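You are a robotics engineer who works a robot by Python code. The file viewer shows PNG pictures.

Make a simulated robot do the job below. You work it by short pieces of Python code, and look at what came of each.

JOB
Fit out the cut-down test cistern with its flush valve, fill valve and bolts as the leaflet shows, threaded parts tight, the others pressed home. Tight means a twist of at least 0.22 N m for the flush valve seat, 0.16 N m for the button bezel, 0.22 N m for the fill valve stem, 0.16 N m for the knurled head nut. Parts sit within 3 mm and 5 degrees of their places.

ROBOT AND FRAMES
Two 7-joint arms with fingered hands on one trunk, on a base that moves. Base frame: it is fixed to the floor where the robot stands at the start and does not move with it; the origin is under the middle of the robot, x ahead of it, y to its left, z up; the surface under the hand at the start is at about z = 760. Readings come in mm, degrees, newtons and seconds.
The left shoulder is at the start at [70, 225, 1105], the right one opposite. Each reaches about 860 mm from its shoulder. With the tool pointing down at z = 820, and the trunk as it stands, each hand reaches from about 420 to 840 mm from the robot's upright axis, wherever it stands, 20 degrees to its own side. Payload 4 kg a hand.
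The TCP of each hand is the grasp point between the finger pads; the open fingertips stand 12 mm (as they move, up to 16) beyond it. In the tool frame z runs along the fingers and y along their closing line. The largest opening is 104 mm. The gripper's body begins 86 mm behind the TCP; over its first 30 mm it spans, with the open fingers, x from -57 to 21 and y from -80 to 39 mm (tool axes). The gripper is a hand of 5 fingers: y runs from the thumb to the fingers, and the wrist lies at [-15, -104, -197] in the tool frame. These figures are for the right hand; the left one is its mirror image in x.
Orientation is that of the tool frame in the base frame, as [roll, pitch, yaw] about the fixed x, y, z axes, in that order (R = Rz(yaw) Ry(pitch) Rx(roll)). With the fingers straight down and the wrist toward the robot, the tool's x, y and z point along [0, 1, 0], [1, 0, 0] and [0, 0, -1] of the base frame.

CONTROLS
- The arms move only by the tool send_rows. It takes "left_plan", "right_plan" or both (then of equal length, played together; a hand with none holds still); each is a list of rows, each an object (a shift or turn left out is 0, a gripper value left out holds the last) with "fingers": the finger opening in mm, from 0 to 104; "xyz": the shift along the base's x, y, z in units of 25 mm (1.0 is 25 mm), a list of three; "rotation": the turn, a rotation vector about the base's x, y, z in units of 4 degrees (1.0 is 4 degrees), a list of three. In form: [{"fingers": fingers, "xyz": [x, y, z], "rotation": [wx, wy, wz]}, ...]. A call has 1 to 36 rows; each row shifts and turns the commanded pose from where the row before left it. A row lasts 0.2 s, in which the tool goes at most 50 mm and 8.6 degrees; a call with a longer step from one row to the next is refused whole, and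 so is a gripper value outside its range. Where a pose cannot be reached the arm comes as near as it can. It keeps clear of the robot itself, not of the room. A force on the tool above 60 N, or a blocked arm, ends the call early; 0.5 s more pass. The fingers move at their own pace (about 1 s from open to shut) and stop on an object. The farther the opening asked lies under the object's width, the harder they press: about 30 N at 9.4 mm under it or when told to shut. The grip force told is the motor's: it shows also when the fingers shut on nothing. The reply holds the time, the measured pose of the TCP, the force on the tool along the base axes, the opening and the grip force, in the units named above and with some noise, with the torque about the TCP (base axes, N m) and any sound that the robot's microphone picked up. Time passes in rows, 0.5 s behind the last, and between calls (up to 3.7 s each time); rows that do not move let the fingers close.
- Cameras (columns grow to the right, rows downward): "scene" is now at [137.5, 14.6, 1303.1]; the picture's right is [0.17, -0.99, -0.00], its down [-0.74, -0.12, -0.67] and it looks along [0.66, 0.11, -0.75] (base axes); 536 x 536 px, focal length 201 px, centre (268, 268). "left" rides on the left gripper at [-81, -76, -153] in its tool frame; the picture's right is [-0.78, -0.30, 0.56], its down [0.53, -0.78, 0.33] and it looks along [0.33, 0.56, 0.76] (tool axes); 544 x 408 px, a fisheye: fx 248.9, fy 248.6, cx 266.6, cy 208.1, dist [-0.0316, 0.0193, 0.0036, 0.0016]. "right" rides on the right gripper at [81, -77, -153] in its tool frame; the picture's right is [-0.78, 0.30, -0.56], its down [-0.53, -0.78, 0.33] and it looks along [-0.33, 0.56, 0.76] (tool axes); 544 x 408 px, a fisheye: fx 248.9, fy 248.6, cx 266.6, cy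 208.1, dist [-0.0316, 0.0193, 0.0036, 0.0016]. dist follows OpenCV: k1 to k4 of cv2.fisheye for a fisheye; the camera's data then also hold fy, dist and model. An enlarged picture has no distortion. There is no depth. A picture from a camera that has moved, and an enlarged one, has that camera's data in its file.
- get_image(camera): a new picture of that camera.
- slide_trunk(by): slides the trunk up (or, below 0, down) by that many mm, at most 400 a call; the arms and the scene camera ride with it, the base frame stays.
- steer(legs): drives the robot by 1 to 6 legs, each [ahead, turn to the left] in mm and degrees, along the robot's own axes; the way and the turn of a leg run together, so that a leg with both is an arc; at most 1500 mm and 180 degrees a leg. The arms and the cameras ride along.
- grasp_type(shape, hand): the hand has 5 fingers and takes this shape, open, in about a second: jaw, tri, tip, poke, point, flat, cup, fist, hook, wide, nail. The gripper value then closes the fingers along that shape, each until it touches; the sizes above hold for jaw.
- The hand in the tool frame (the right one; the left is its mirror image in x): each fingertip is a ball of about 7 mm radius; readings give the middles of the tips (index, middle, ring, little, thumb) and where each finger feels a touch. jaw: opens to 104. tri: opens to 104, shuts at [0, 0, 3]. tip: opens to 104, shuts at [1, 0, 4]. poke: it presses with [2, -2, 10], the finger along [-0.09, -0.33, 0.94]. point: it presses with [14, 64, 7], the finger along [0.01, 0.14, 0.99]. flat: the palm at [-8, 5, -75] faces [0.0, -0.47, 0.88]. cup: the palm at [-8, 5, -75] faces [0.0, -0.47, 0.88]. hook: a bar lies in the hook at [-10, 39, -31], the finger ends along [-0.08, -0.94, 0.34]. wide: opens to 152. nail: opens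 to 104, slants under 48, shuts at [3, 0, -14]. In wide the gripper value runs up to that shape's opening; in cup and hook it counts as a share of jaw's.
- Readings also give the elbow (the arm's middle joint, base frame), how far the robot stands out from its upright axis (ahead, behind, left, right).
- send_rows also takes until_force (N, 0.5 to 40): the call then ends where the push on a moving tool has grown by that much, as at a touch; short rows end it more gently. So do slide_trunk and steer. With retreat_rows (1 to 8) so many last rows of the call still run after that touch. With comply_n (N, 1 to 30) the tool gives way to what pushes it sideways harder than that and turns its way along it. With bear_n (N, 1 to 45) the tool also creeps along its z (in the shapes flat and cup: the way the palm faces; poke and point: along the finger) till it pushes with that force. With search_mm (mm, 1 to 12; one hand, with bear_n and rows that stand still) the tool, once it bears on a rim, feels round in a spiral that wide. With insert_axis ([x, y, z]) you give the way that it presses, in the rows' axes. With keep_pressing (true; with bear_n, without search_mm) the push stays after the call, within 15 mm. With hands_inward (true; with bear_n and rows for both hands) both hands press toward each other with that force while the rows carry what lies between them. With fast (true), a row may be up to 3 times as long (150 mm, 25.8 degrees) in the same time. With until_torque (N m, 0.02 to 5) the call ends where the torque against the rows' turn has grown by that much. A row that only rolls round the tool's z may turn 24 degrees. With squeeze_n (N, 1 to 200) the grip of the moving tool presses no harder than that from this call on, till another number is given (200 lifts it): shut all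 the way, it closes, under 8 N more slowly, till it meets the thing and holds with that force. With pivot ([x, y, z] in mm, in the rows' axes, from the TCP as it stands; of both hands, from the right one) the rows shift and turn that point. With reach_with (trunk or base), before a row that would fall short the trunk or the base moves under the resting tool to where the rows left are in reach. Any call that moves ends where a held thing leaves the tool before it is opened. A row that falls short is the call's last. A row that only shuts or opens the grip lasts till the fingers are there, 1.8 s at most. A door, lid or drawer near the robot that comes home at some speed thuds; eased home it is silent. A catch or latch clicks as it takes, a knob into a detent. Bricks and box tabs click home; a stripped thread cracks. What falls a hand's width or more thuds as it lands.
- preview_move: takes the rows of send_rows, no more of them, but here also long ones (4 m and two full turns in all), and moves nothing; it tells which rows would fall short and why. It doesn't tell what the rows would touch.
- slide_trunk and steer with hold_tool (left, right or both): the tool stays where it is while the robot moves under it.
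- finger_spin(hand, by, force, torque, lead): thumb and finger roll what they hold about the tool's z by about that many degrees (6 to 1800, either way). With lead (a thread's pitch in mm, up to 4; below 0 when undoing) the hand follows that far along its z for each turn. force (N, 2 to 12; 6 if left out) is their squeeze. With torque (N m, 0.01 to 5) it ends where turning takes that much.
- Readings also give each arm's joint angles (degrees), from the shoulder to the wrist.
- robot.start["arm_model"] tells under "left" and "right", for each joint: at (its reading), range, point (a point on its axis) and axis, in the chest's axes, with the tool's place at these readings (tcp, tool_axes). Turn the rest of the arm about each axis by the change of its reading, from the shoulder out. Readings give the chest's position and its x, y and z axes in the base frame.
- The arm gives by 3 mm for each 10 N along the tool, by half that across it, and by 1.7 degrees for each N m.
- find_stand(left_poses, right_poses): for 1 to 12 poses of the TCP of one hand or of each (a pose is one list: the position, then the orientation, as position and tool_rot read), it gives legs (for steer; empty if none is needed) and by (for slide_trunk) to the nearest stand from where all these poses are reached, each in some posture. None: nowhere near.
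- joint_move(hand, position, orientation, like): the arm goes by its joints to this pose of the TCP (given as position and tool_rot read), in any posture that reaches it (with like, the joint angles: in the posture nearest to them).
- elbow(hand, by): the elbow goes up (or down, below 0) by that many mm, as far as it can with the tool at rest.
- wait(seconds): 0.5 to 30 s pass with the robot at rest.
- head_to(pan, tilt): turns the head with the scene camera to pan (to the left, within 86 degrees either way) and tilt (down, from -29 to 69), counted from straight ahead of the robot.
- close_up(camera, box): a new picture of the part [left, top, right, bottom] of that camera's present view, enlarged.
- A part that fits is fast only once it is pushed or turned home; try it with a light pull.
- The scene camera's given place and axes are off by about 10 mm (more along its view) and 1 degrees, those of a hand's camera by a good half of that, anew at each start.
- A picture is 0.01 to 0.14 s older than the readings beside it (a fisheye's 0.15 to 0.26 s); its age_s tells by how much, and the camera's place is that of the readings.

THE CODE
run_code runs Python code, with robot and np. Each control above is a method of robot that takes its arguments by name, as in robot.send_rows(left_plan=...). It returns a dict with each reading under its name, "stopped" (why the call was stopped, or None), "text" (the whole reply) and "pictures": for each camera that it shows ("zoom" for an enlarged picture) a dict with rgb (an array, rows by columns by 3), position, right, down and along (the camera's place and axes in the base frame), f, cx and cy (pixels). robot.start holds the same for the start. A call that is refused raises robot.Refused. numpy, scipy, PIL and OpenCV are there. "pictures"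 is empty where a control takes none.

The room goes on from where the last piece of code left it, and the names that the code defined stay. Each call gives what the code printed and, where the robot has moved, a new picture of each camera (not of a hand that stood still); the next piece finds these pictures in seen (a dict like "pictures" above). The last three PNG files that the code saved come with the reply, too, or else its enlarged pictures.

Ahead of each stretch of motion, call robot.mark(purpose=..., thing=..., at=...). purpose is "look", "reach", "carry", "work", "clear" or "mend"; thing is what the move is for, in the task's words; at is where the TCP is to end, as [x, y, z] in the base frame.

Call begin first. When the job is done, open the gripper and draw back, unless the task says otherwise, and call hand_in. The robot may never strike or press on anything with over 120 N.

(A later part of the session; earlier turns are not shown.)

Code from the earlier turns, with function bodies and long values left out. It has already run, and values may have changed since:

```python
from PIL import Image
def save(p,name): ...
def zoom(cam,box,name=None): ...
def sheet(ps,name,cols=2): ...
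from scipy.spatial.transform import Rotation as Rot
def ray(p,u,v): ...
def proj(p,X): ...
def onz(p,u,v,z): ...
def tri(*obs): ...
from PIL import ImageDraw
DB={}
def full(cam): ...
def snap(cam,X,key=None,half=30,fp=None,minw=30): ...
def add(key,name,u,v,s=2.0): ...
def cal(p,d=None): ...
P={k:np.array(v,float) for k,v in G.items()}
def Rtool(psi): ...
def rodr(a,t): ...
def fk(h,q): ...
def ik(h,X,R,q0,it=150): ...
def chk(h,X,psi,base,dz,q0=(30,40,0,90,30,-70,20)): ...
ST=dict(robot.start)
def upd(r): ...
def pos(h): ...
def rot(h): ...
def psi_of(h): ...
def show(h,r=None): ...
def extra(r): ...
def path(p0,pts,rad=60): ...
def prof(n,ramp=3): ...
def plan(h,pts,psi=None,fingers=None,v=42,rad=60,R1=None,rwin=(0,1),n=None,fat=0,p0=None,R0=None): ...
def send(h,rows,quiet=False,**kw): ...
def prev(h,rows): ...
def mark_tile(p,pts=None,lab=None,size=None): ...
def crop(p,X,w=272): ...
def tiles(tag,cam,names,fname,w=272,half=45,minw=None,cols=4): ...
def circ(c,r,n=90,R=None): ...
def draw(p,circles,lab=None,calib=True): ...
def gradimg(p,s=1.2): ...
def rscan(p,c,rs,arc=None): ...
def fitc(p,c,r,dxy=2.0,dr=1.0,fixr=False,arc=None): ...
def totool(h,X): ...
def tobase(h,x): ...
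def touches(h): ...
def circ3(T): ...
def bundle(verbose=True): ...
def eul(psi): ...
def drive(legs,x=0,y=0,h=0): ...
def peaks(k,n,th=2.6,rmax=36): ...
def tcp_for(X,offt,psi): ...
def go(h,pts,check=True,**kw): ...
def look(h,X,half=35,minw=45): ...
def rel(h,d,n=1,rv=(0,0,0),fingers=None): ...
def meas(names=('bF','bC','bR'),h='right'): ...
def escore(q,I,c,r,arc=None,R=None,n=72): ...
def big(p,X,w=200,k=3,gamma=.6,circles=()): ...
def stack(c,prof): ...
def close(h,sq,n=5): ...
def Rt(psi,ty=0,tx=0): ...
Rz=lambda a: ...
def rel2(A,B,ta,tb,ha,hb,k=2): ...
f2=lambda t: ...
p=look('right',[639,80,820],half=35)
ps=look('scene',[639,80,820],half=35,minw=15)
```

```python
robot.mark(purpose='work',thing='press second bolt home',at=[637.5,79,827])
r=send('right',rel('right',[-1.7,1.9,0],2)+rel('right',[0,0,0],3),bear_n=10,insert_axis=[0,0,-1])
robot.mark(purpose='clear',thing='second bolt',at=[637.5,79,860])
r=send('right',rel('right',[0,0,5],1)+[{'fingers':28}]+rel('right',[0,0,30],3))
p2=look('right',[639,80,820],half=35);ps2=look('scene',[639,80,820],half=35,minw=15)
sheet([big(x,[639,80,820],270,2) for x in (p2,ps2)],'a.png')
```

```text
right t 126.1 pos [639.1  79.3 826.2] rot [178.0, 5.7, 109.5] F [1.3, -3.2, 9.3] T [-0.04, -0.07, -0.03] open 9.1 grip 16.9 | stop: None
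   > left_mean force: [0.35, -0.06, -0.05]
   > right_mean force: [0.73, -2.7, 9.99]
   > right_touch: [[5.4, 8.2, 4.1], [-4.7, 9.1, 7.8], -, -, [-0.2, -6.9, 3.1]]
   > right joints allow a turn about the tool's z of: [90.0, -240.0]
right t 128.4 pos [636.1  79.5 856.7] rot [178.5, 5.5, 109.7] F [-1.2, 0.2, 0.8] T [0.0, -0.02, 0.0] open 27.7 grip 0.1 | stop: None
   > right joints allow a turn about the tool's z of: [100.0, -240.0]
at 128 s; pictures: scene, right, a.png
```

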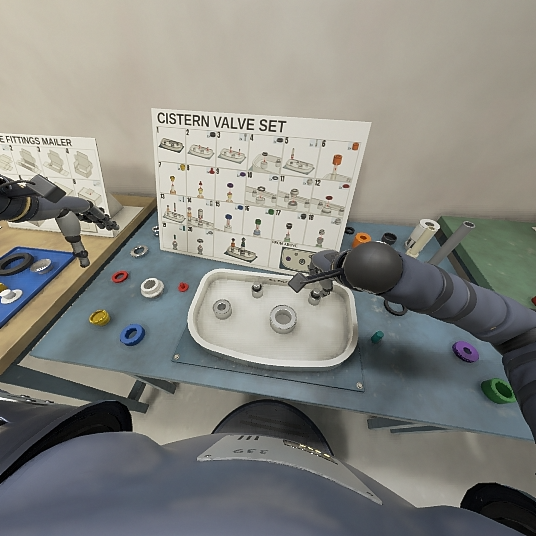

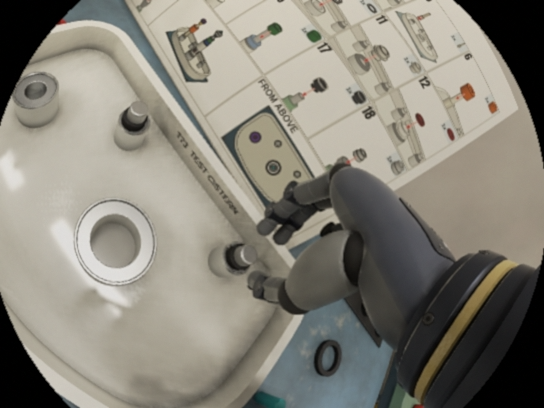

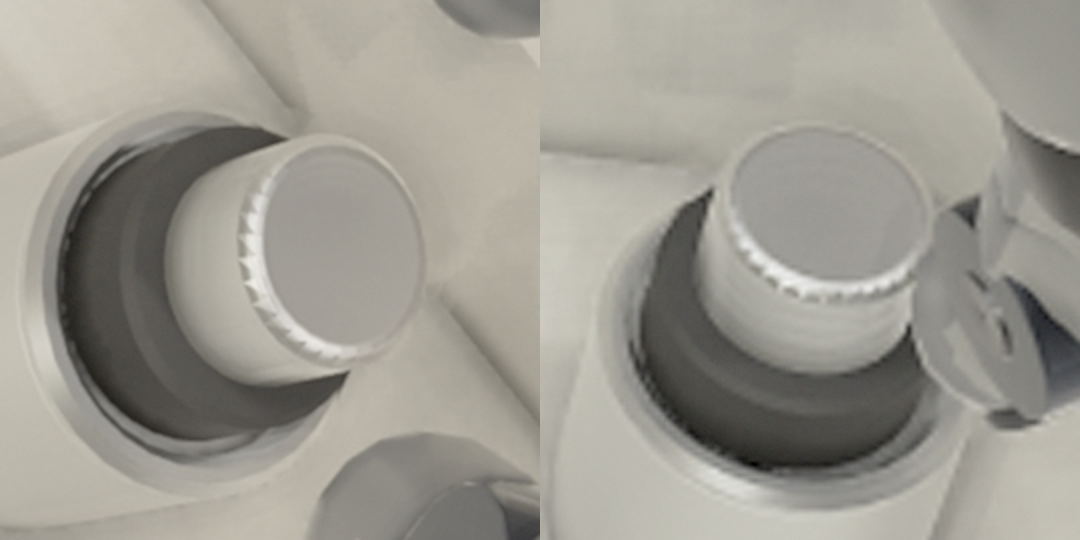

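```python
s0=cal(DB['t0_full_scene']);s9=cal(DB['t9_scene_full']);r9=cal(DB['t9_right_full'])
TR,e=tri((s0,312,117),(s9,371.3,122));print('top right',TR,e)
TL,e=tri((s0,151.5,106.5),(s9,151.5,109));print('top left',TL,e)
BR=onz(r9,103,281,761);print('bottom right',BR,onz(s0,291,243,761))
print('foot corner',onz(r9,231,120,762))
BL=onz(s9,160,253,761);print('bottom left',BL)
nrm=np.cross(TR-BR,TL-TR);nrm/=np.linalg.norm(nrm);print(nrm,(BL-BR)@nrm)
for u,v in ((160,175),(240,75),(312,0)):
    o,d=ray(r9,u,v);t=((BR-o)@nrm)/(d@nrm);print(o+t*d)
for k,n,r0 in (('t9_right_ring4','ring4',19),('t9_right_orange','orange',10.8),('t8_right_orange','orange',10.8),('t8_right_cup','cup',19.5),('t8_right_stemtop','stemtop',6.8),('t8_right_gask','gask',21)):
    c,r_,sc=fitc(DB[k],P[n],r0,dxy=3,dr=.5);print(k,c-P[n],r_,sc)
p=DB['t9_right_ring4'];c,r_,sc=fitc(p,P['ring4'],19,dxy=3,dr=.5)
sheet([big(p,P['ring4'],272,2,circles=[(c,r_),(c-[0,0,8],r_),(c,11)]),draw(look('scene',tobase('right',[81,-77,-153]),half=60),[])],'a.png')
```

```text
top right [ 932.7     3.58 1130.57] [0.3, 0.3]
top left [1036.03  630.45 1120.14] [1.4, 1.4]
bottom right [726.01  24.05 761.  ] [734.38  22.1  761.  ]
foot corner [975.95   0.4  762.  ]
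bottom left [768.29 618.17 761.  ]
[-0.86  0.15  0.49] 52.65336004707546
[787.16  19.   870.02]
[819.86  14.33 928.93]
[844.49  13.21 972.57]
t9_right_ring4 [0.64 0.23 0.  ] 19.063040362479313 5.211939154926792
t9_right_orange [-1.69  1.51  0.  ] 11.217882172725814 5.921914386139606
t8_right_orange [-0.07  2.6   0.  ] 10.937883617202417 6.556383669841324
t8_right_cup [1.64 2.03 0.  ] 19.308365355781717 5.96496523199618
t8_right_stemtop [ 4.24 -0.69  0.  ] 7.786400753408653 3.315220076332813
t8_right_gask [-0.52  1.02  0.  ] 20.192691385683332 5.150232627162737
at 128 s; pictures: a.png
```

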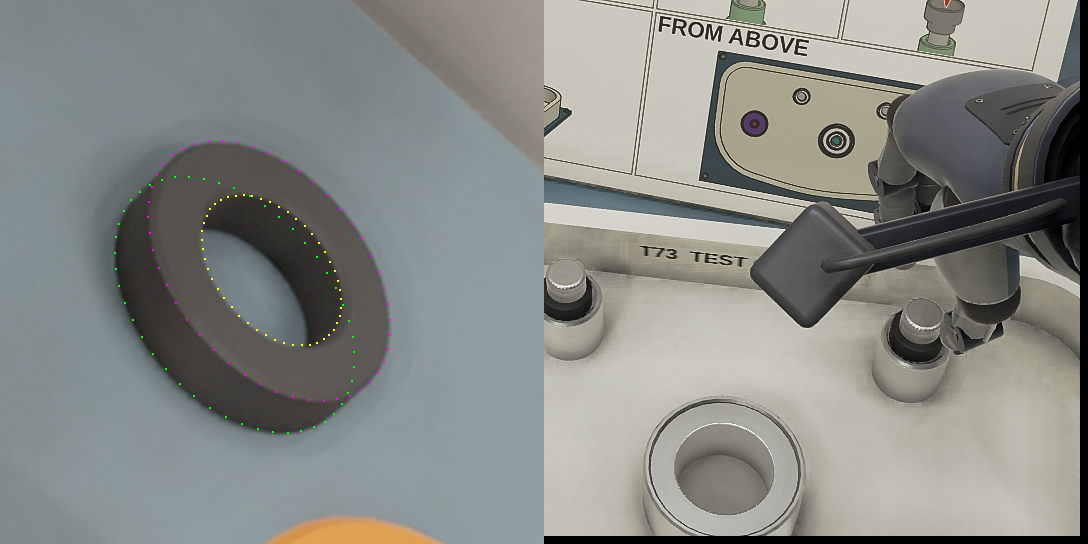

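```python
def hand_spheres(h,op=40):
    m=1 if h=='right' else -1;t=op/2+7
    S=[((85,-84,-163),23),((55,-82,-160),13),((25,-78,-158),14),((-15,-104,-197),40),((-15,-68,-148),38),((-15,-45,-118),34),((-2,-45,-95),26),((-30,-30,-100),27),
       ((5,0,-92),20),((-38,0,-92),20),((-15,5,-92),20),((8,25,-78),16),((-10,25,-78),16),((-28,25,-76),15),((-45,22,-72),13),((-26,5,-55),11),((-40,0,-60),12),((-44,25,-50),10),((-26,32,-48),10),
       ((0,-t-20,-60),18),((0,-t-12,-35),13),((0,-t-3,-12),10),((0,-t,3),8)]
    for x in (9,-9): S+=[((x,t,4),7),((x,t+7,-15),9),((x,max(t+14,36),-40),10)]
    return np.array([s_[0] for s_ in S],float)*[m,1,1],np.array([s_[1] for s_ in S],float)
def arm_spheres(h,X,R,elbow,op=40):
    C,r=hand_spheres(h,op);C=X+C@R.T;w=C[3]
    if elbow is not None:
        ts=np.linspace(.1,1,10);C=np.vstack([C,w+np.outer(ts,np.array(elbow)-w)]);r=np.r_[r,37+ts*12]
    return C,r
def draw_spheres(p,C,r):
    im=Image.fromarray(np.asarray(p['rgb']).astype('uint8')).copy();d=ImageDraw.Draw(im);q=cal(p)
    for c,rr_ in zip(C,r):
        v=c-q['position'];v/=np.linalg.norm(v);a=np.cross(v,[0,0,1.]);a/=np.linalg.norm(a);b=np.cross(v,a)
        pts=proj(q,circ(c,rr_,24,np.stack([a,b,v],1)));d.line([tuple(x) for x in pts]+[tuple(pts[0])],fill=(255,255,0))
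    return im
C,r=arm_spheres('right',pos('right'),rot('right'),ST['right_elbow'],28)
p1=zoom('scene',[270,215,430,345]);p1['cam']='scene'
Cl,rl=arm_spheres('left',pos('left'),rot('left'),ST['left_elbow'],104)
p2=zoom('scene',[0,160,130,280]);p2['cam']='scene'
sheet([draw_spheres(p1,C,r),draw_spheres(p2,Cl,rl)],'a.png')
```

```text
at 128 s; pictures: a.png
```

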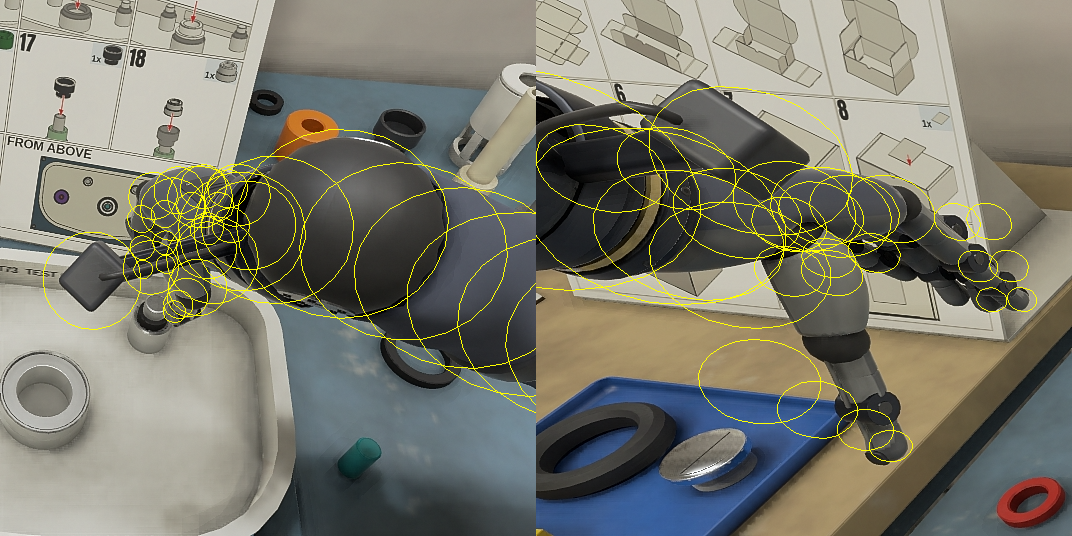

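```python
def hand_spheres(h,op=40):
    m=1 if h=='right' else -1;t=op/2+7
    S=[((85,-83,-162),19),((55,-82,-160),12),((25,-78,-158),13),((-15,-104,-197),39),((-15,-68,-148),37),((-15,-45,-118),34),((-2,-45,-95),25),((-30,-30,-100),27),
       ((5,0,-92),20),((-38,0,-92),20),((-15,5,-92),20),((8,25,-78),16),((-10,25,-78),16),((-28,25,-76),15),((-45,22,-72),13),((-26,5,-55),11),((-40,0,-60),12),((-44,25,-50),10),((-26,32,-48),10),
       ((0,-(45*.65+t*.35)-5,-62),18),((0,-(45*.35+t*.65)-7,-35),13),((0,-t-4,-12),11),((0,-t-1,3),8)]
    for x in (9,-9): S+=[((x,t,4),7),((x,t+6,-15),9),((x,max(t*.6+22,36),-40),10)]
    return np.array([s_[0] for s_ in S],float)*[m,1,1],np.array([s_[1] for s_ in S],float)
LF0=np.array([728,24,761.]);LFu=np.array([933,3.6,1131])-LF0;LFv=np.array([100,610,0.]);LFv=LFv-LFu*(LFv@LFu)/(LFu@LFu)*0
CYL=dict(stem=(802,-194,10.5,938),stemlow=(802,-194,18,849),tube=(803,-270,13,959),tubelow=(803,-270,21,806),orange=(907,-86,26,804),cup=(939,-186,23,795),cage=(931,-277,29,864),sl1=(800,-79,11,798),sl2=(800,-129,11,798),sl3=(802,-194,16,799),boltL=(638,241,10,830),boltR=(639,80,10,830),teal=(558,-75,9,798),green=(477,-307,23,788),white=(608,546,32,804),chrome=(859,669,18,793),yellow=(503,641,19,787))
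def dist_obs(C,r,skip=()):
    out={}
    M=np.stack([LFu,LFv],1);ab=np.clip(np.linalg.lstsq(M,(C-LF0).T,rcond=None)[0],0,1)
    out['leaflet']=np.linalg.norm(C-LF0-(M@ab).T,axis=1)-r-3
    for n,(x,y,rr_,z) in CYL.items():
        if n in skip: continue
        dr=np.maximum(np.hypot(C[:,0]-x,C[:,1]-y)-rr_,0);dz=np.maximum(C[:,2]-z,0);out[n]=np.hypot(dr,dz)-r
    return out
def shoulder(h,turn=0,dz=0):
    A=np.array(ST['chest axes']);return np.array(ST['chest position'])+[0,0,dz]+Rz(turn)@(A.T@np.array([69.8,-225 if h=='right' else 225,0]))
def elbow_of(h,S,W,sw=60):
    d=W-S;L=np.linalg.norm(d);u=d/L
    if L>640.5: return None
    a=(330.6**2-310.6**2+L*L)/(2*L);rho=np.sqrt(max(330.6**2-a*a,0))
    dn=np.array([0,0,-1.]);dn-=u*(dn@u);dn/=np.linalg.norm(dn);o=np.cross(dn,u)*(1 if h=='right' else -1)
    return S+u*a+rho*(dn*np.cos(np.radians(sw))+o*np.sin(np.radians(sw)))
def clear(h,rows,op=40,p0=None,R0=None,turn=0,dz=0,skip=(),sws=(40,80),top=4):
    X=pos(h) if p0 is None else np.array(p0,float);R=rot(h) if R0 is None else R0;S=shoulder(h,turn,dz);best={};Lm=[]
    for i,row in enumerate(rows):
        op=row.get('fingers',op) or op
        for k in range(3):
            X=X+np.array(row.get('xyz',[0,0,0]))*25/3;R=Rot.from_rotvec(np.array(row.get('rotation',[0,0,0]))*4/3,degrees=True).as_matrix()@R
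            W=X+R@np.array([-15 if h=='right' else 15,-104,-197.]);Lm.append(np.linalg.norm(W-S))
            for sw in sws:
                C,r=arm_spheres(h,X,R,elbow_of(h,S,W,sw),op)
                for n,d in dist_obs(C,r,skip).items():
                    j=int(d.argmin())
                    if n not in best or d[j]<best[n][0]: best[n]=(round(float(d[j])),i,j)
    print('clearance (mm,row,sphere):',sorted(best.items(),key=lambda t:t[1][0])[:top],'reach %.0f..%.0f'%(min(Lm),max(Lm)))
W=pos('right')+rot('right')@np.array([-15,-104,-197.]);print(elbow_of('right',shoulder('right'),W),ST['right_elbow'])
p0=np.array([637,80,860.])
for turn,psi,via in ((0,5,[(700,-75,890),(800,-90,865),(900,-112,850),(985,-112,822),(990,-59,800)]),(0,10,[(700,-75,890),(800,-90,865),(900,-105,850),(985,-100,822),(990,-59,800)]),(8,25,[(700,-65,885),(900,-80,850),(990,-65,830),(990,-59,800)]),(8,30,[(700,-60,885),(900,-70,850),(990,-59,835),(990,-59,800)]),(10,35,[(700,-55,885),(900,-62,850),(990,-59,835),(990,-59,800)])):
    rows=plan('right',via+[(990,-59,773)],psi=psi,rwin=(0,.3),rad=40,p0=p0);print(turn,psi,end=' ');clear('right',rows,op=54,p0=p0,turn=turn)
```

```text
[ 511.95 -232.8   916.43] [517.8, -246.9, 939.0]
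0 5 clearance (mm,row,sphere): [('orange', (6, 15, 20)), ('leaflet', (21, 12, 0)), ('boltR', (28, 0, 23)), ('stem', (30, 9, 7))] reach 298..633
0 10 clearance (mm,row,sphere): [('orange', (5, 14, 20)), ('leaflet', (19, 11, 0)), ('boltR', (28, 0, 23)), ('stem', (31, 8, 7))] reach 298..635
8 25 clearance (mm,row,sphere): [('orange', (5, 14, 20)), ('leaflet', (15, 12, 0)), ('stem', (23, 14, 32)), ('green', (25, 3, 38))] reach 265..619
8 30 clearance (mm,row,sphere): [('orange', (6, 14, 20)), ('leaflet', (18, 11, 0)), ('stem', (21, 14, 32)), ('green', (25, 3, 38))] reach 265..625
10 35 clearance (mm,row,sphere): [('orange', (8, 14, 20)), ('stem', (15, 14, 32)), ('green', (24, 3, 38)), ('leaflet', (26, 11, 0))] reach 257..624
at 128 s; pictures: none, as the robot has not moved
```

```python
via=[(700,-75,890),(800,-90,868),(900,-112,852),(988,-112,830),(990,-62,803)]
rows=plan('right',via,psi=4,rwin=(0,.35),rad=40,fingers=46,v=36);print(len(rows));clear('right',rows,op=46)
rows2=plan('right',via+[(990,-59,772)],psi=4,rwin=(0,.35),rad=40,fingers=46,v=36);clear('right',rows2,op=46);prev('right',rows2)
```

```text
17
clearance (mm,row,sphere): [('orange', (17, 14, 22)), ('leaflet', (20, 13, 0)), ('boltR', (22, 0, 23)), ('stem', (31, 10, 7))] reach 297..628
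clearance (mm,row,sphere): [('orange', (9, 17, 20)), ('leaflet', (21, 13, 0)), ('boltR', (22, 0, 23)), ('stem', (31, 10, 7))] reach 297..633
preview: every row is in reach
right fingertips at the last pose, as now bent (base frame): [[1012.0, -49.0, 768.0], [1014.0, -66.0, 768.0], [986.0, -84.0, 828.0], [986.0, -95.0, 834.0], [970.0, -60.0, 768.0]]
at 128 s; pictures: scene
```

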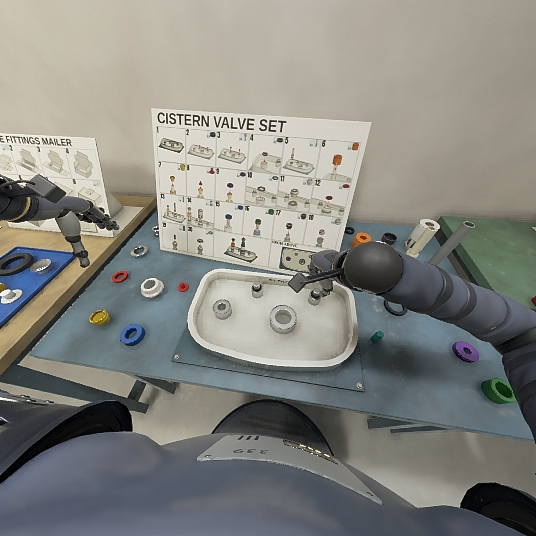

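```python
robot.mark(purpose='reach',thing='fill valve rubber washer',at=[990,-59,773])
rows=plan('right',[(700,-75,890),(800,-90,868),(900,-114,852),(975,-114,836),(989,-100,818)],psi=4,rwin=(0,.4),rad=40,fingers=46,v=34);clear('right',rows,op=46)
r=send('right',rows);print(ST['right_joint angles'],ST['right_elbow'],ST['chest position'])
p=look('right',P['ring4'],half=30);c,r_,sc=fitc(p,P['ring4'],19,dxy=3,dr=.5);print(c-P['ring4'],r_,sc,c-pos('right'))
sheet([draw(p,[(c,r_)]),draw(look('scene',tobase('right',[40,-60,-120]),half=130),[])],'a.png',2)
```

```text
clearance (mm,row,sphere): [('orange', (21, 15, 22)), ('leaflet', (22, 14, 0)), ('boltR', (22, 0, 23)), ('stem', (30, 10, 7))] reach 297..628
right t 132.2 pos [991.1 -99.4 817.4] rot [179.8, 0.1, 94.2] F [-0.1, 0.0, -0.6] T [0.02, 0.02, 0.0] open 44.7 grip 0.2 | stop: None
   > right joints allow a turn about the tool's z of: [40.0, -10.0]
[76.3, 15.3, -54.0, 30.6, 51.9, -56.9, 5.6] [578.4, -153.2, 1003.4] [197.1, 150.7, 1068.7]
[1.1  0.54 0.  ] 19.15679851766162 4.5046658415371486 [  0.5   40.46 -48.57]
at 132 s; pictures: scene, right, a.png
```

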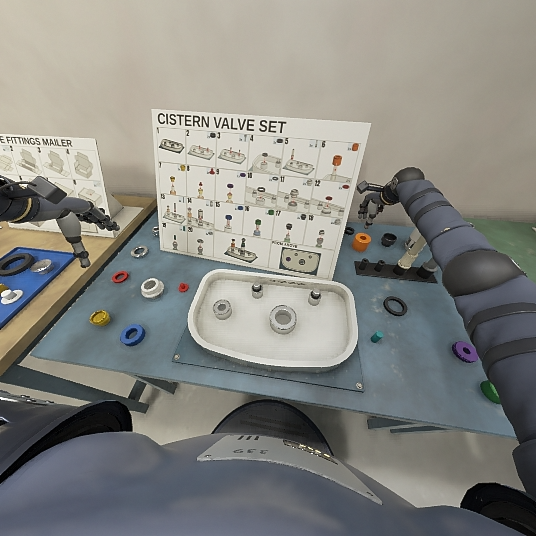

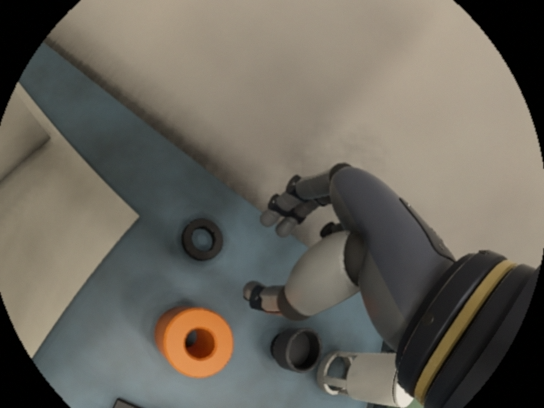

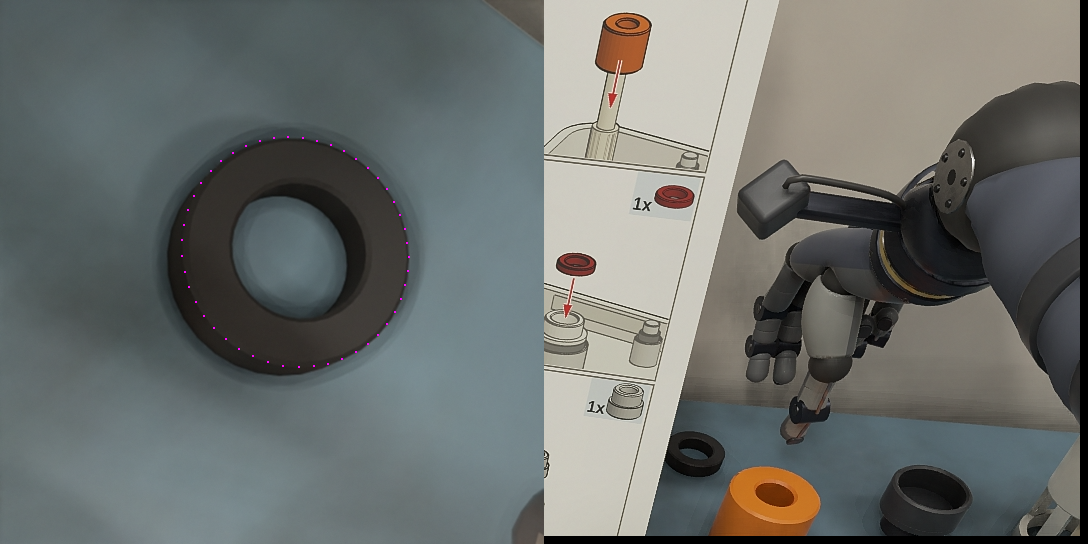

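```python
for n,hf in (('ring4',30),('orange',40),('cup',35)): DB['t10_right_'+n]=look('right',P[n],half=hf)
DB['t10_right_cagelow']=look('right',[931,-277,790],half=50)
p0=pos('right');T=p0+[0.0,40.4,0]
rows=plan('right',[[T[0],T[1]-3,800],[T[0],T[1],786]],v=16,rad=12);clear('right',rows+rel('right',[0,0,-14],2),op=46)
r=send('right',rows)
p=look('right',P['ring4'],half=30);c,r_,sc=fitc(p,P['ring4'],19,dxy=3,dr=.5);print(c-P['ring4'],r_,sc,totool('right',c));d=c-tobase('right',[0,.7,0])
if np.hypot(*d[:2])<4:
    r=send('right',rel('right',[d[0],d[1],-5],1)+rel('right',[0,0,-12],3),until_force=2)
    close('right',14);print(circ3(touches('right')))
p=look('right',P['ring4'],half=30);c,r_,sc=fitc(p,P['ring4'],11,dxy=3,dr=.5);print(r_,sc,totool('right',c))
sheet([draw(p,[(c,r_)])],'a.png',1)
```

```text
clearance (mm,row,sphere): [('orange', (9, 7, 20)), ('leaflet', (30, 2, 0)), ('stem', (49, 0, 31)), ('cup', (60, 0, 22))] reach 628..632
right t 133.7 pos [990.3 -57.4 786.2] rot [179.8, 0.3, 94.2] F [0.6, -0.5, -0.1] T [-0.04, 0.03, 0.01] open 44.7 grip 0.1 | stop: None
   > right joints allow a turn about the tool's z of: [40.0, -10.0]
[-0.96  0.78  0.  ] 19.036803775384065 4.7212129351722485 [-1.15 -0.92 17.37]
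right t 135.3 pos [989.8 -59.8 771.6] rot [179.8, 0.3, 94.2] F [0.0, -0.6, 1.1] T [0.01, -0.06, -0.02] open 45.7 grip 0.0 | stop: stopped in row 4 (right hand): the force on the tool changed by as much as was asked; the commanded pose now lies on the row's line, as far along as the tool got
   > right_touch: [-, [-12.3, 29.5, 12.1], -, -, -]
   > right joints allow a turn about the tool's z of: [30.0, -10.0]
   > stopped in row 4 (right hand): the force on the tool changed by as much as was asked; the commanded pose now lies on the row's line, as far along as the tool got
right t 137.0 pos [989.8 -59.7 771.5] rot [179.8, 0.3, 94.2] F [0.8, -0.1, 0.4] T [-0.01, 0.02, 0.0] open 29.3 grip 14.4 | stop: None
   > left_mean force: [0.02, -0.06, -0.02]
   > right_mean force: [0.33, 0.01, 0.72]
   > right_touch: [[8.0, 15.1, 4.2], [-7.7, 16.6, 4.3], -, -, [0.4, -20.0, 3.6]]
   > right joints allow a turn about the tool's z of: [30.0, -10.0]
(array([-1.48, -1.22]), np.float64(18.874003256112935))
11.259379930580256 4.120886247860404 [-0.56 -1.72  2.66]
at 137 s; pictures: scene, right, a.png
```

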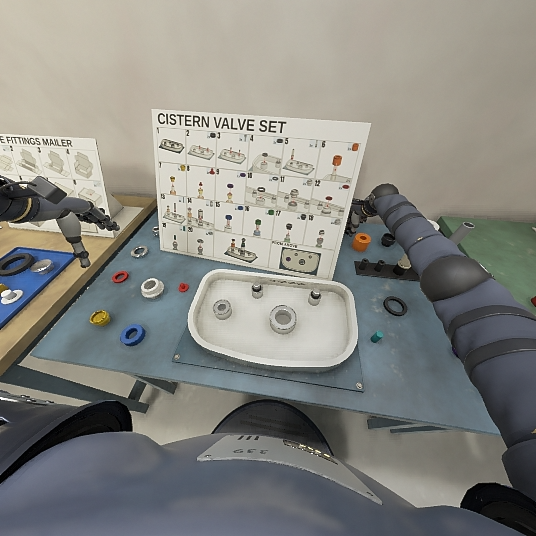

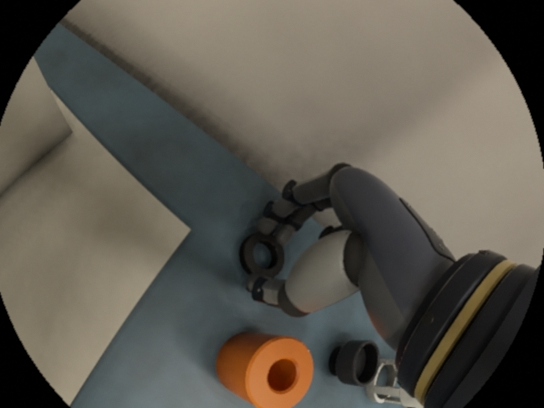

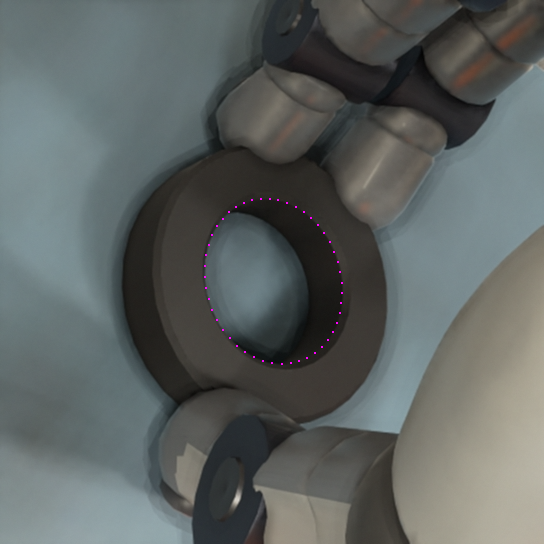

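```python
T=tcp_for(P['bF'],[-1,-1.5,12],45)
robot.mark(purpose='carry',thing='fill valve rubber washer',at=[float(x) for x in T])
p0=pos('right')
rowsA=plan('right',[p0+[0,0,26],(989,-100,820),(975,-114,840),(900,-114,856),(800,-90,872),(690,-70,892),T+[0,0,65],T+[0,0,16]],psi=45,rwin=(0.4,.92),rad=[14,20,20,40,40,70,45],v=36);print(len(rowsA));clear('right',rowsA,op=30)
t=robot.preview_move(right_plan=rowsA)['text'];print(t[:40])
if t.startswith('every'):
    r=send('right',rowsA);print(ST['right_joint angles'],ST['right_elbow'])
    p=look('right',P['bF']+[0,0,12],half=40);ps=look('scene',P['bF']+[0,0,10],minw=20)
    cw,rw,_=fitc(p,tobase('right',[-.6,-1.7,2.7]),19,dr=.3,arc=(-130,190));print('washer',cw,rw,totool('right',cw))
    c,r_,sc=fitc(p,P['bF'],19.6,fixr=True,arc=(100,240),dxy=3);print('bF',c-P['bF'],sc,'shift',c-cw)
    sheet([big(p,P['bF']+[0,0,10],544,1,circles=[(cw,rw),(c,19.6)]),draw(ps,[(P['bF'],19.6),(cw,rw)])],'a.png')
```

```text
26
clearance (mm,row,sphere): [('orange', (13, 0, 20)), ('leaflet', (22, 4, 0)), ('teal', (27, 20, 38)), ('stem', (32, 7, 7))] reach 307..631
every row is in reach
right fingertips a
right t 142.6 pos [566.6 320.5 834.7] rot [-179.7, -0.2, 134.7] F [-0.3, -0.3, -0.9] T [-0.01, 0.01, 0.05] open 28.3 grip 13.9 | stop: None
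   > right_touch: [[7.4, 16.6, 3.9], [-7.0, 16.0, 4.0], -, -, [1.7, -19.1, 2.9]]
   > right joints allow a turn about the tool's z of: [70.0, -140.0]
[66.5, -1.3, -78.7, 111.0, 39.7, -88.9, 56.4] [569.4, -52.4, 938.0]
washer [566.56 320.99 832.01] 19.020073657975193 [0.37 0.33 2.69]
bF [0.59 0.22 0.  ] 4.6215495875920665 shift [  1.11  -0.61 -23.46]
at 143 s; pictures: scene, right, a.png
```

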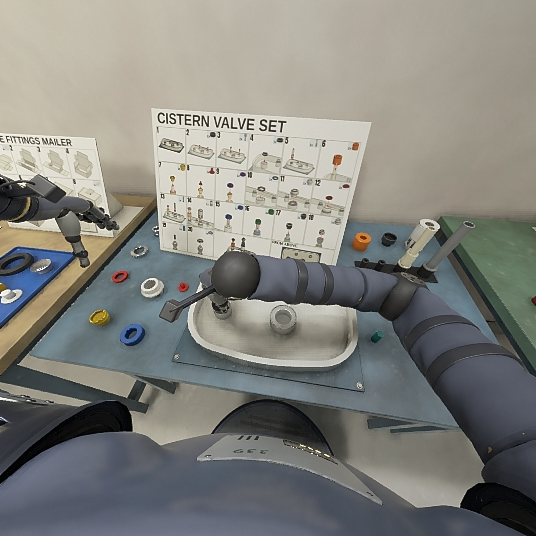

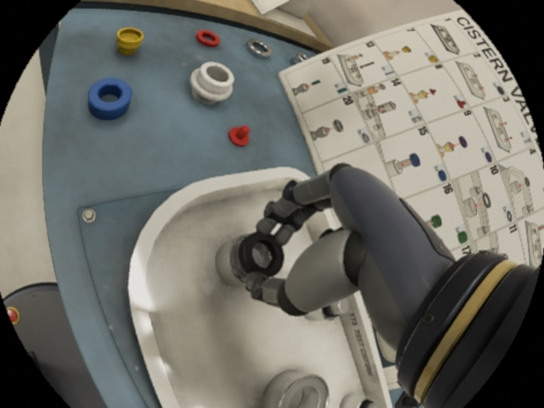

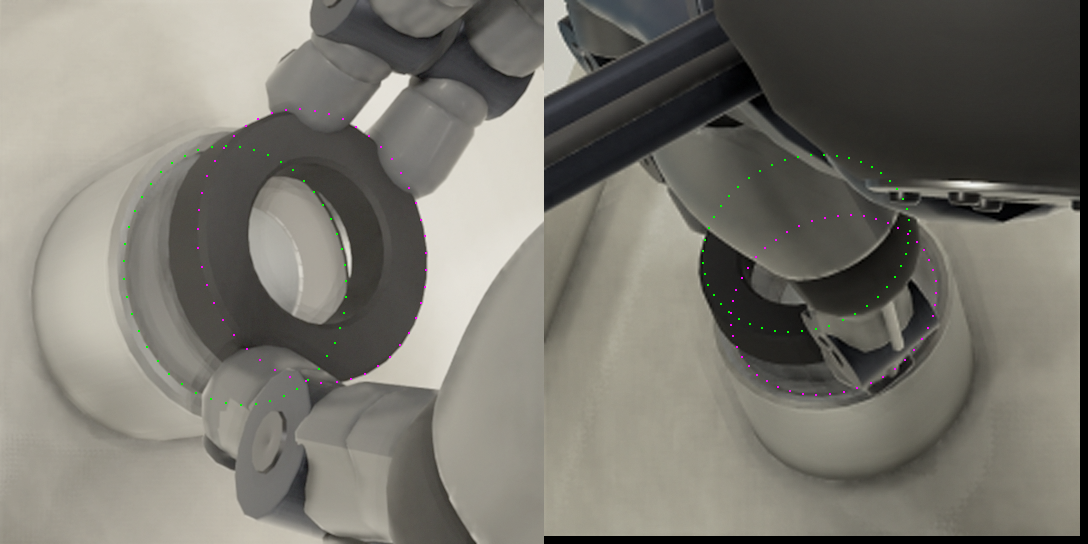

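```python
r=send('right',rel('right',[.9,-1.0,-7],2)+rel('right',[0,0,-11],4),until_force=4)
p=look('right',P['bF']+[0,0,5],half=40);ps=look('scene',P['bF']+[0,0,5],half=25,minw=15)
sheet([big(p,P['bF']+[0,0,3],544,1),big(ps,P['bF']+[0,0,3],536,1)],'a.png')
```

```text
right t 144.1 pos [567.5 320.8 821.7] rot [-179.9, -0.1, 134.8] F [-0.3, -0.4, 3.7] T [0.05, -0.05, -0.01] open 29.5 grip 14.1 | stop: None
   > right_touch: [[8.3, 17.4, 4.9], [-8.3, 16.0, 6.1], -, -, [2.2, -19.1, 2.8]]
   > right joints allow a turn about the tool's z of: [70.0, -140.0]
at 144 s; pictures: scene, right, a.png
```

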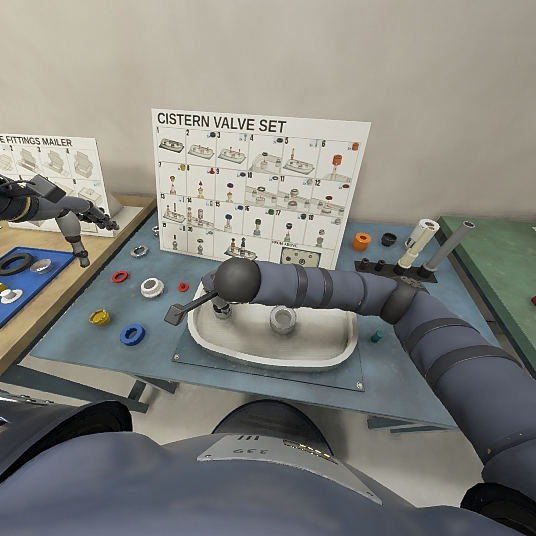

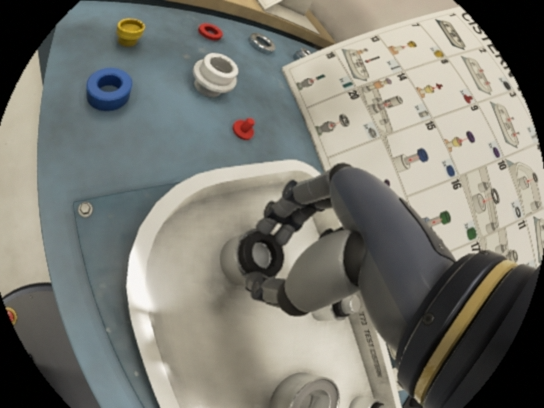

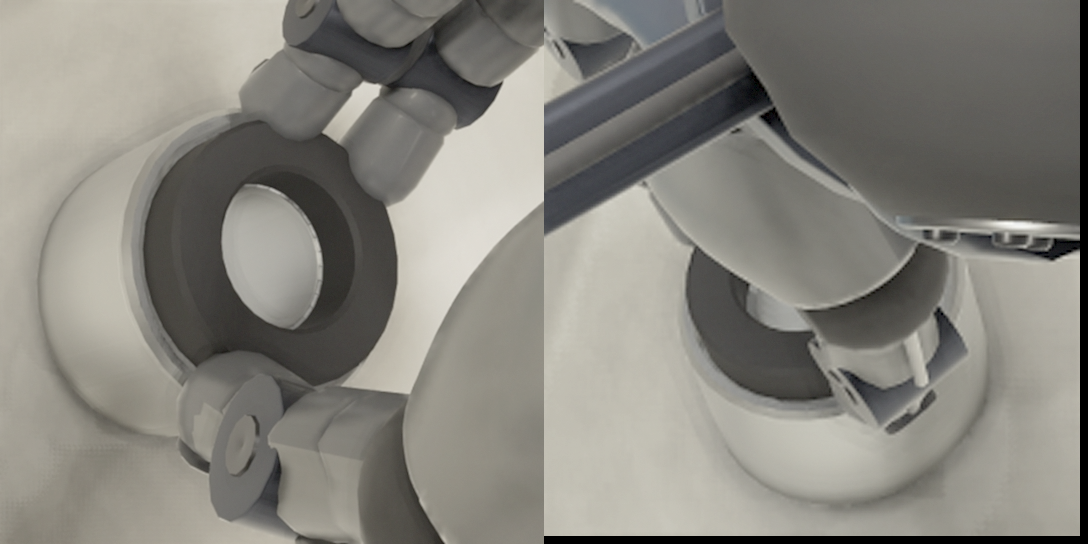

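```python
robot.mark(purpose='clear',thing='fill valve rubber washer',at=[567,320,880])
r=send('right',[{'fingers':44}]+rel('right',[0,0,12],1)+rel('right',[0,0,50],2),quiet=True)
p=look('right',P['bF']+[0,0,5],half=35)
robot.mark(purpose='reach',thing='fill valve stem',at=[802,-194,930])
r=upd(robot.grasp_type(shape='tip',hand='right'));print(ST['right_fingertips'],ST['right_opening'])
rows=plan('right',[(640,100,950),(770,-170,985),(802,-194.5,985),(802,-194.5,962)],psi=0,rwin=(0,.85),rad=[100,50,18],fingers=40);clear('right',rows,op=40)
prev('right',rows)
sheet([big(p,P['bF']+[0,0,3],400,1)],'a.png',1)
```

```text
[[-0.4, 56.1, 3.4], [-9.6, -3.1, -44.9], [-25.0, -7.1, -56.2], [-35.9, -8.6, -61.8], [0.6, -58.8, 2.3]] 95.6
clearance (mm,row,sphere): [('stem', (19, 16, 22)), ('teal', (38, 3, 38)), ('tube', (49, 16, 17)), ('boltL', (63, 2, 26))] reach 324..465
preview: every row is in reach
right fingertips at the last pose, as now bent (base frame): [[858.0, -191.0, 959.0], [799.0, -200.0, 1009.0], [795.0, -216.0, 1018.0], [794.0, -227.0, 1024.0], [743.0, -191.0, 960.0]]
at 148 s; pictures: scene, right, a.png
```

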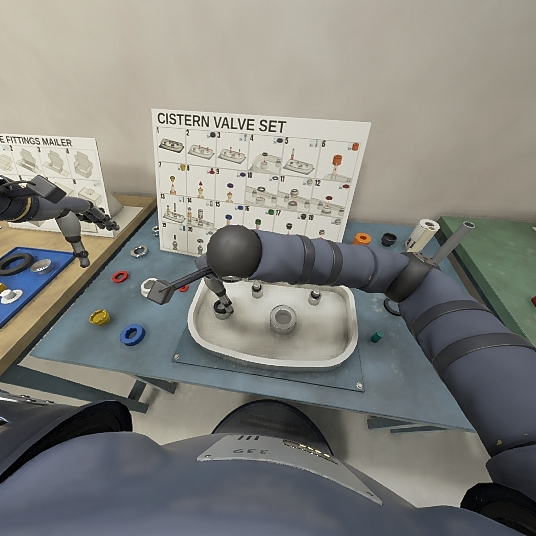

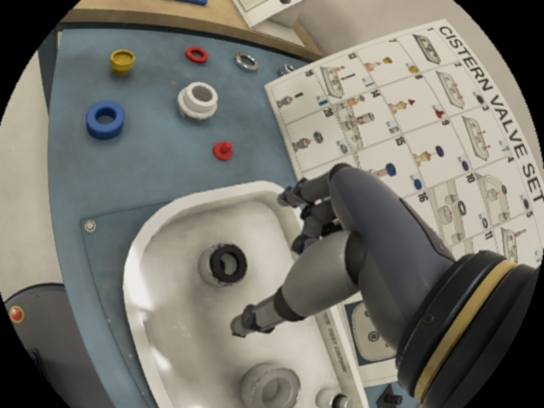

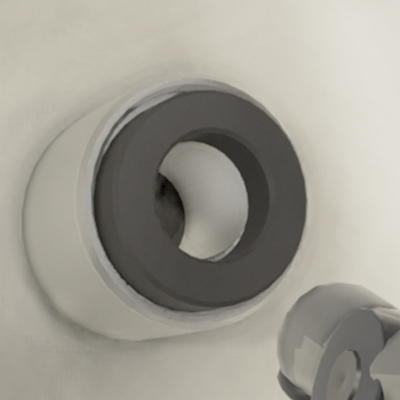

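```python
r=send('right',rows);print(ST['right_joint angles'],ST['right_elbow'],ST['right_fingertips'])
p=look('right',P['stemtop'],half=25);ps=look('scene',P['stemtop'],half=25,minw=15)
c,r_,sc=fitc(p,P['stemtop'],7.0,dxy=4,dr=.5);print(c-P['stemtop'],r_,sc,totool('right',c))
c2,r2,sc=fitc(p,c-[0,0,.5],10,dxy=1,dr=.3);print(c2-P['stemtop'],r2,sc,totool('right',c2))
sheet([draw(p,[(c,r_),(c2,r2)]),draw(look('right',[802,-194,830],half=60),stack(c,[(849,15.5),(805,18),(799,18),(764,16)]))],'a.png',2)
```

```text
right t 154.0 pos [ 801.  -190.3  964.4] rot [-179.9, 0.1, 90.2] F [-0.6, -0.7, 0.5] T [-0.01, 0.0, -0.02] open 38.6 grip 0.2 | stop: None
   > right joints allow a turn about the tool's z of: [140.0, -110.0]
[76.3, 56.6, -53.7, 94.9, 64.5, -83.5, 30.0] [448.1, -342.3, 1029.9] [[-0.6, 26.8, 4.1], [-9.0, -4.3, -47.2], [-25.9, -7.0, -54.8], [-37.1, -7.9, -62.3], [0.1, -27.8, 3.0]]
[-1.86  2.33  0.  ] 6.933203603566004 7.756193745460765 [-2.31 -0.85 26.01]
[-1.64  2.1  -0.5 ] 9.97023079745432 7.194143625928959 [-2.54 -0.63 26.51]
at 154 s; pictures: scene, right, a.png
```

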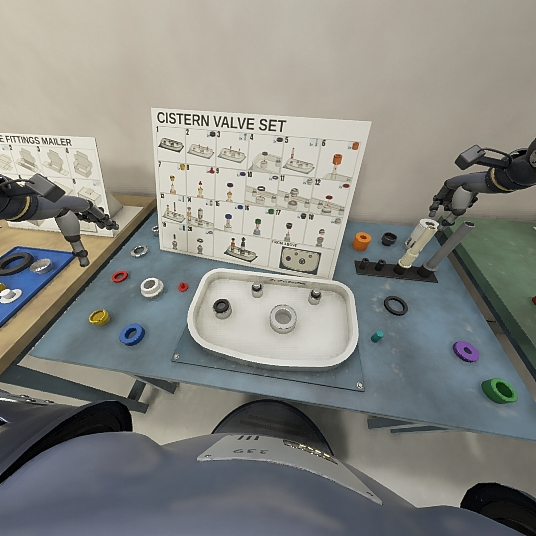

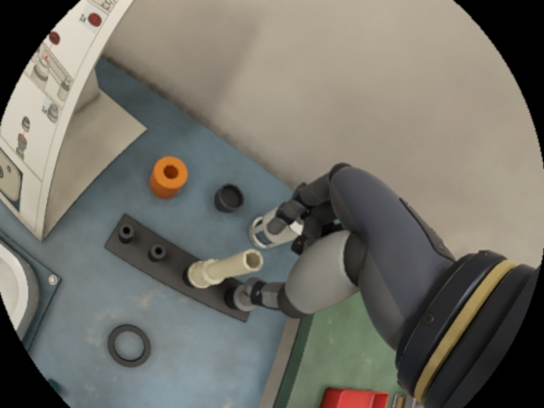

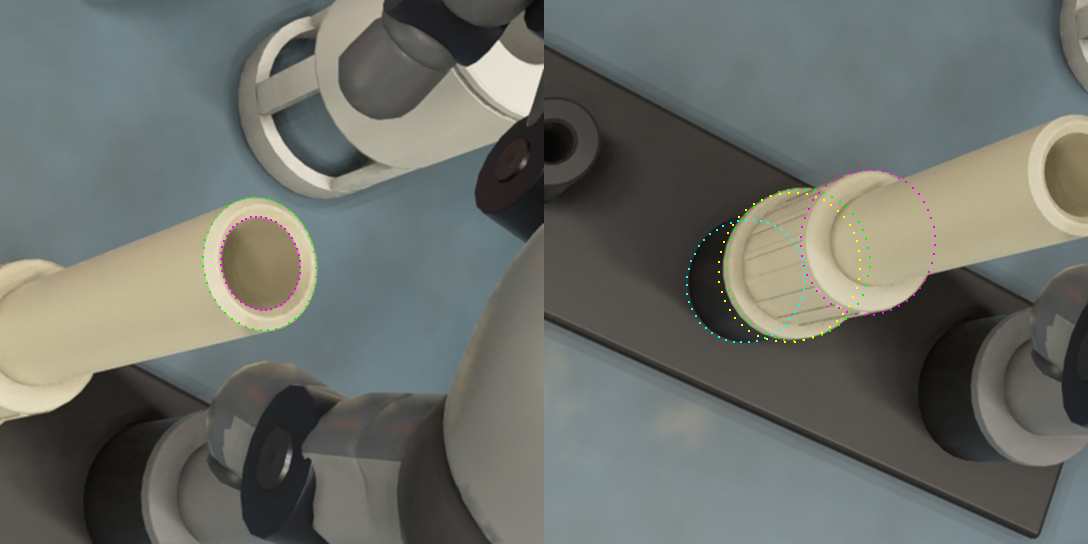

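```python
for n,hf in (('cup',35),('orange',40),('gask',40)): DB['t11_right_'+n]=look('right',P[n],half=hf)
r=send('right',rel('right',[-.4,-2.5,-14],2)+rel('right',[0,0,-22.5],2))
close('right',14);print(ST['right_fingertips'])
X=tobase('right',[0,0,-10.5]);p=look('right',X,half=25);c,r_,sc=fitc(p,X,7.0,dxy=3,dr=.3);print(r_,sc,totool('right',c))
sheet([draw(p,[(c,r_)])],'a.png',1)
```

```text
right t 155.3 pos [ 802.1 -192.9  925.3] rot [-179.9, 0.1, 90.2] F [-0.9, -0.4, -0.1] T [-0.01, -0.01, -0.01] open 38.6 grip 0.0 | stop: None
   > right joints allow a turn about the tool's z of: [150.0, -110.0]
right t 157.5 pos [ 802.  -193.2  925.4] rot [-179.9, 0.1, 90.2] F [-0.1, -0.2, -0.3] T [-0.02, 0.0, -0.01] open 14.0 grip 13.5 | stop: None
   > left_mean force: [0.11, -0.09, -0.05]
   > right_mean force: [0.28, 0.02, 0.05]
   > right_touch: [[-0.5, 8.2, 4.1], -, -, -, [-0.3, -10.1, 4.1]]
   > right joints allow a turn about the tool's z of: [150.0, -110.0]
[[0.2, 13.1, 4.7], [-8.9, -2.9, -56.8], [-23.6, -6.1, -63.5], [-35.6, -7.0, -69.6], [0.2, -15.1, 2.3]]
7.198285075095483 4.430224801285187 [ -1.49   0.1  -10.5 ]
at 158 s; pictures: scene, right, a.png
```

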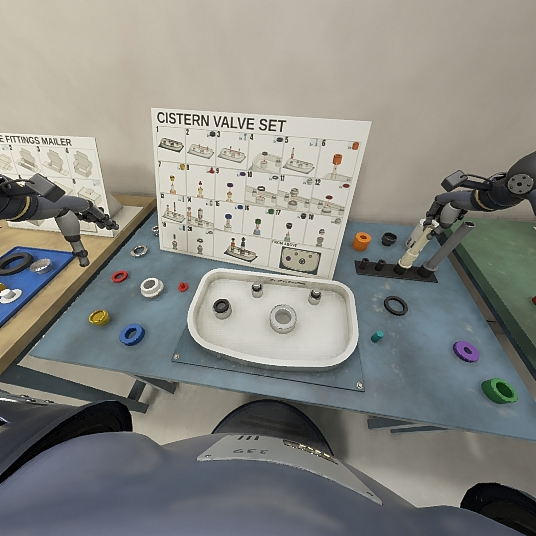

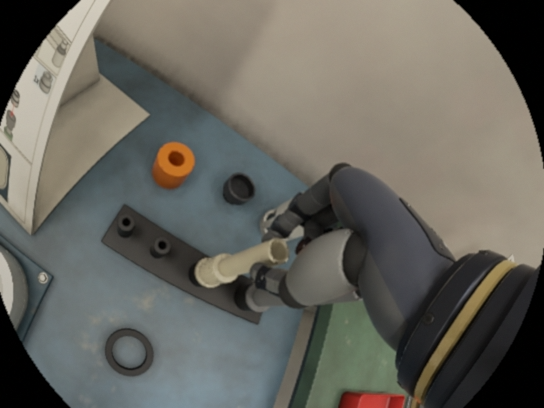

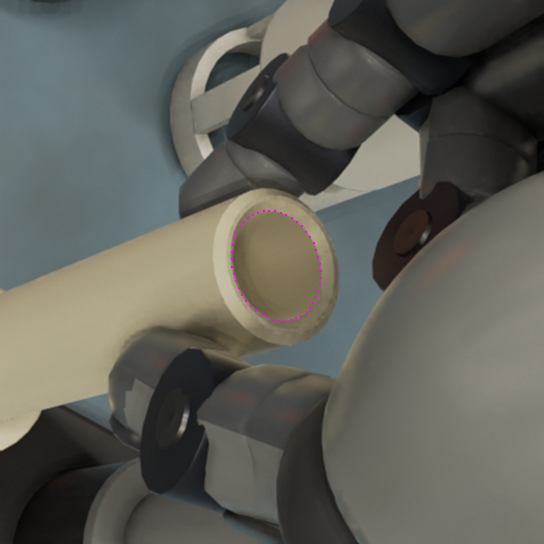

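```python
robot.mark(purpose='carry',thing='fill valve stem',at=[567,320,950])
r=upd(robot.slide_trunk(by=100));show('right');extra(r)
X=tobase('right',[0,0,135]);p=look('right',X,half=40,minw=30);ps=look('scene',X,half=40,minw=15)
z0=pos('right')[2];prof_=[(z0-76,15.5),(z0-120,18),(z0-126,18),(z0-150,10)]
sheet([draw(p,stack(pos('right'),prof_)),draw(ps,stack(pos('right'),prof_))],'a.png',2)
```

```text
right t 159.3 pos [ 803.  -192.9 1023.8] rot [-179.9, 0.1, 90.2] F [0.2, -0.3, -1.2] T [-0.02, 0.0, 0.0] open 14.0 grip 14.3 | stop: None
   > right_touch: [[-0.2, 9.9, 4.2], -, -, -, [-0.1, -10.1, 3.1]]
at 159 s; pictures: scene, right, left, a.png
```

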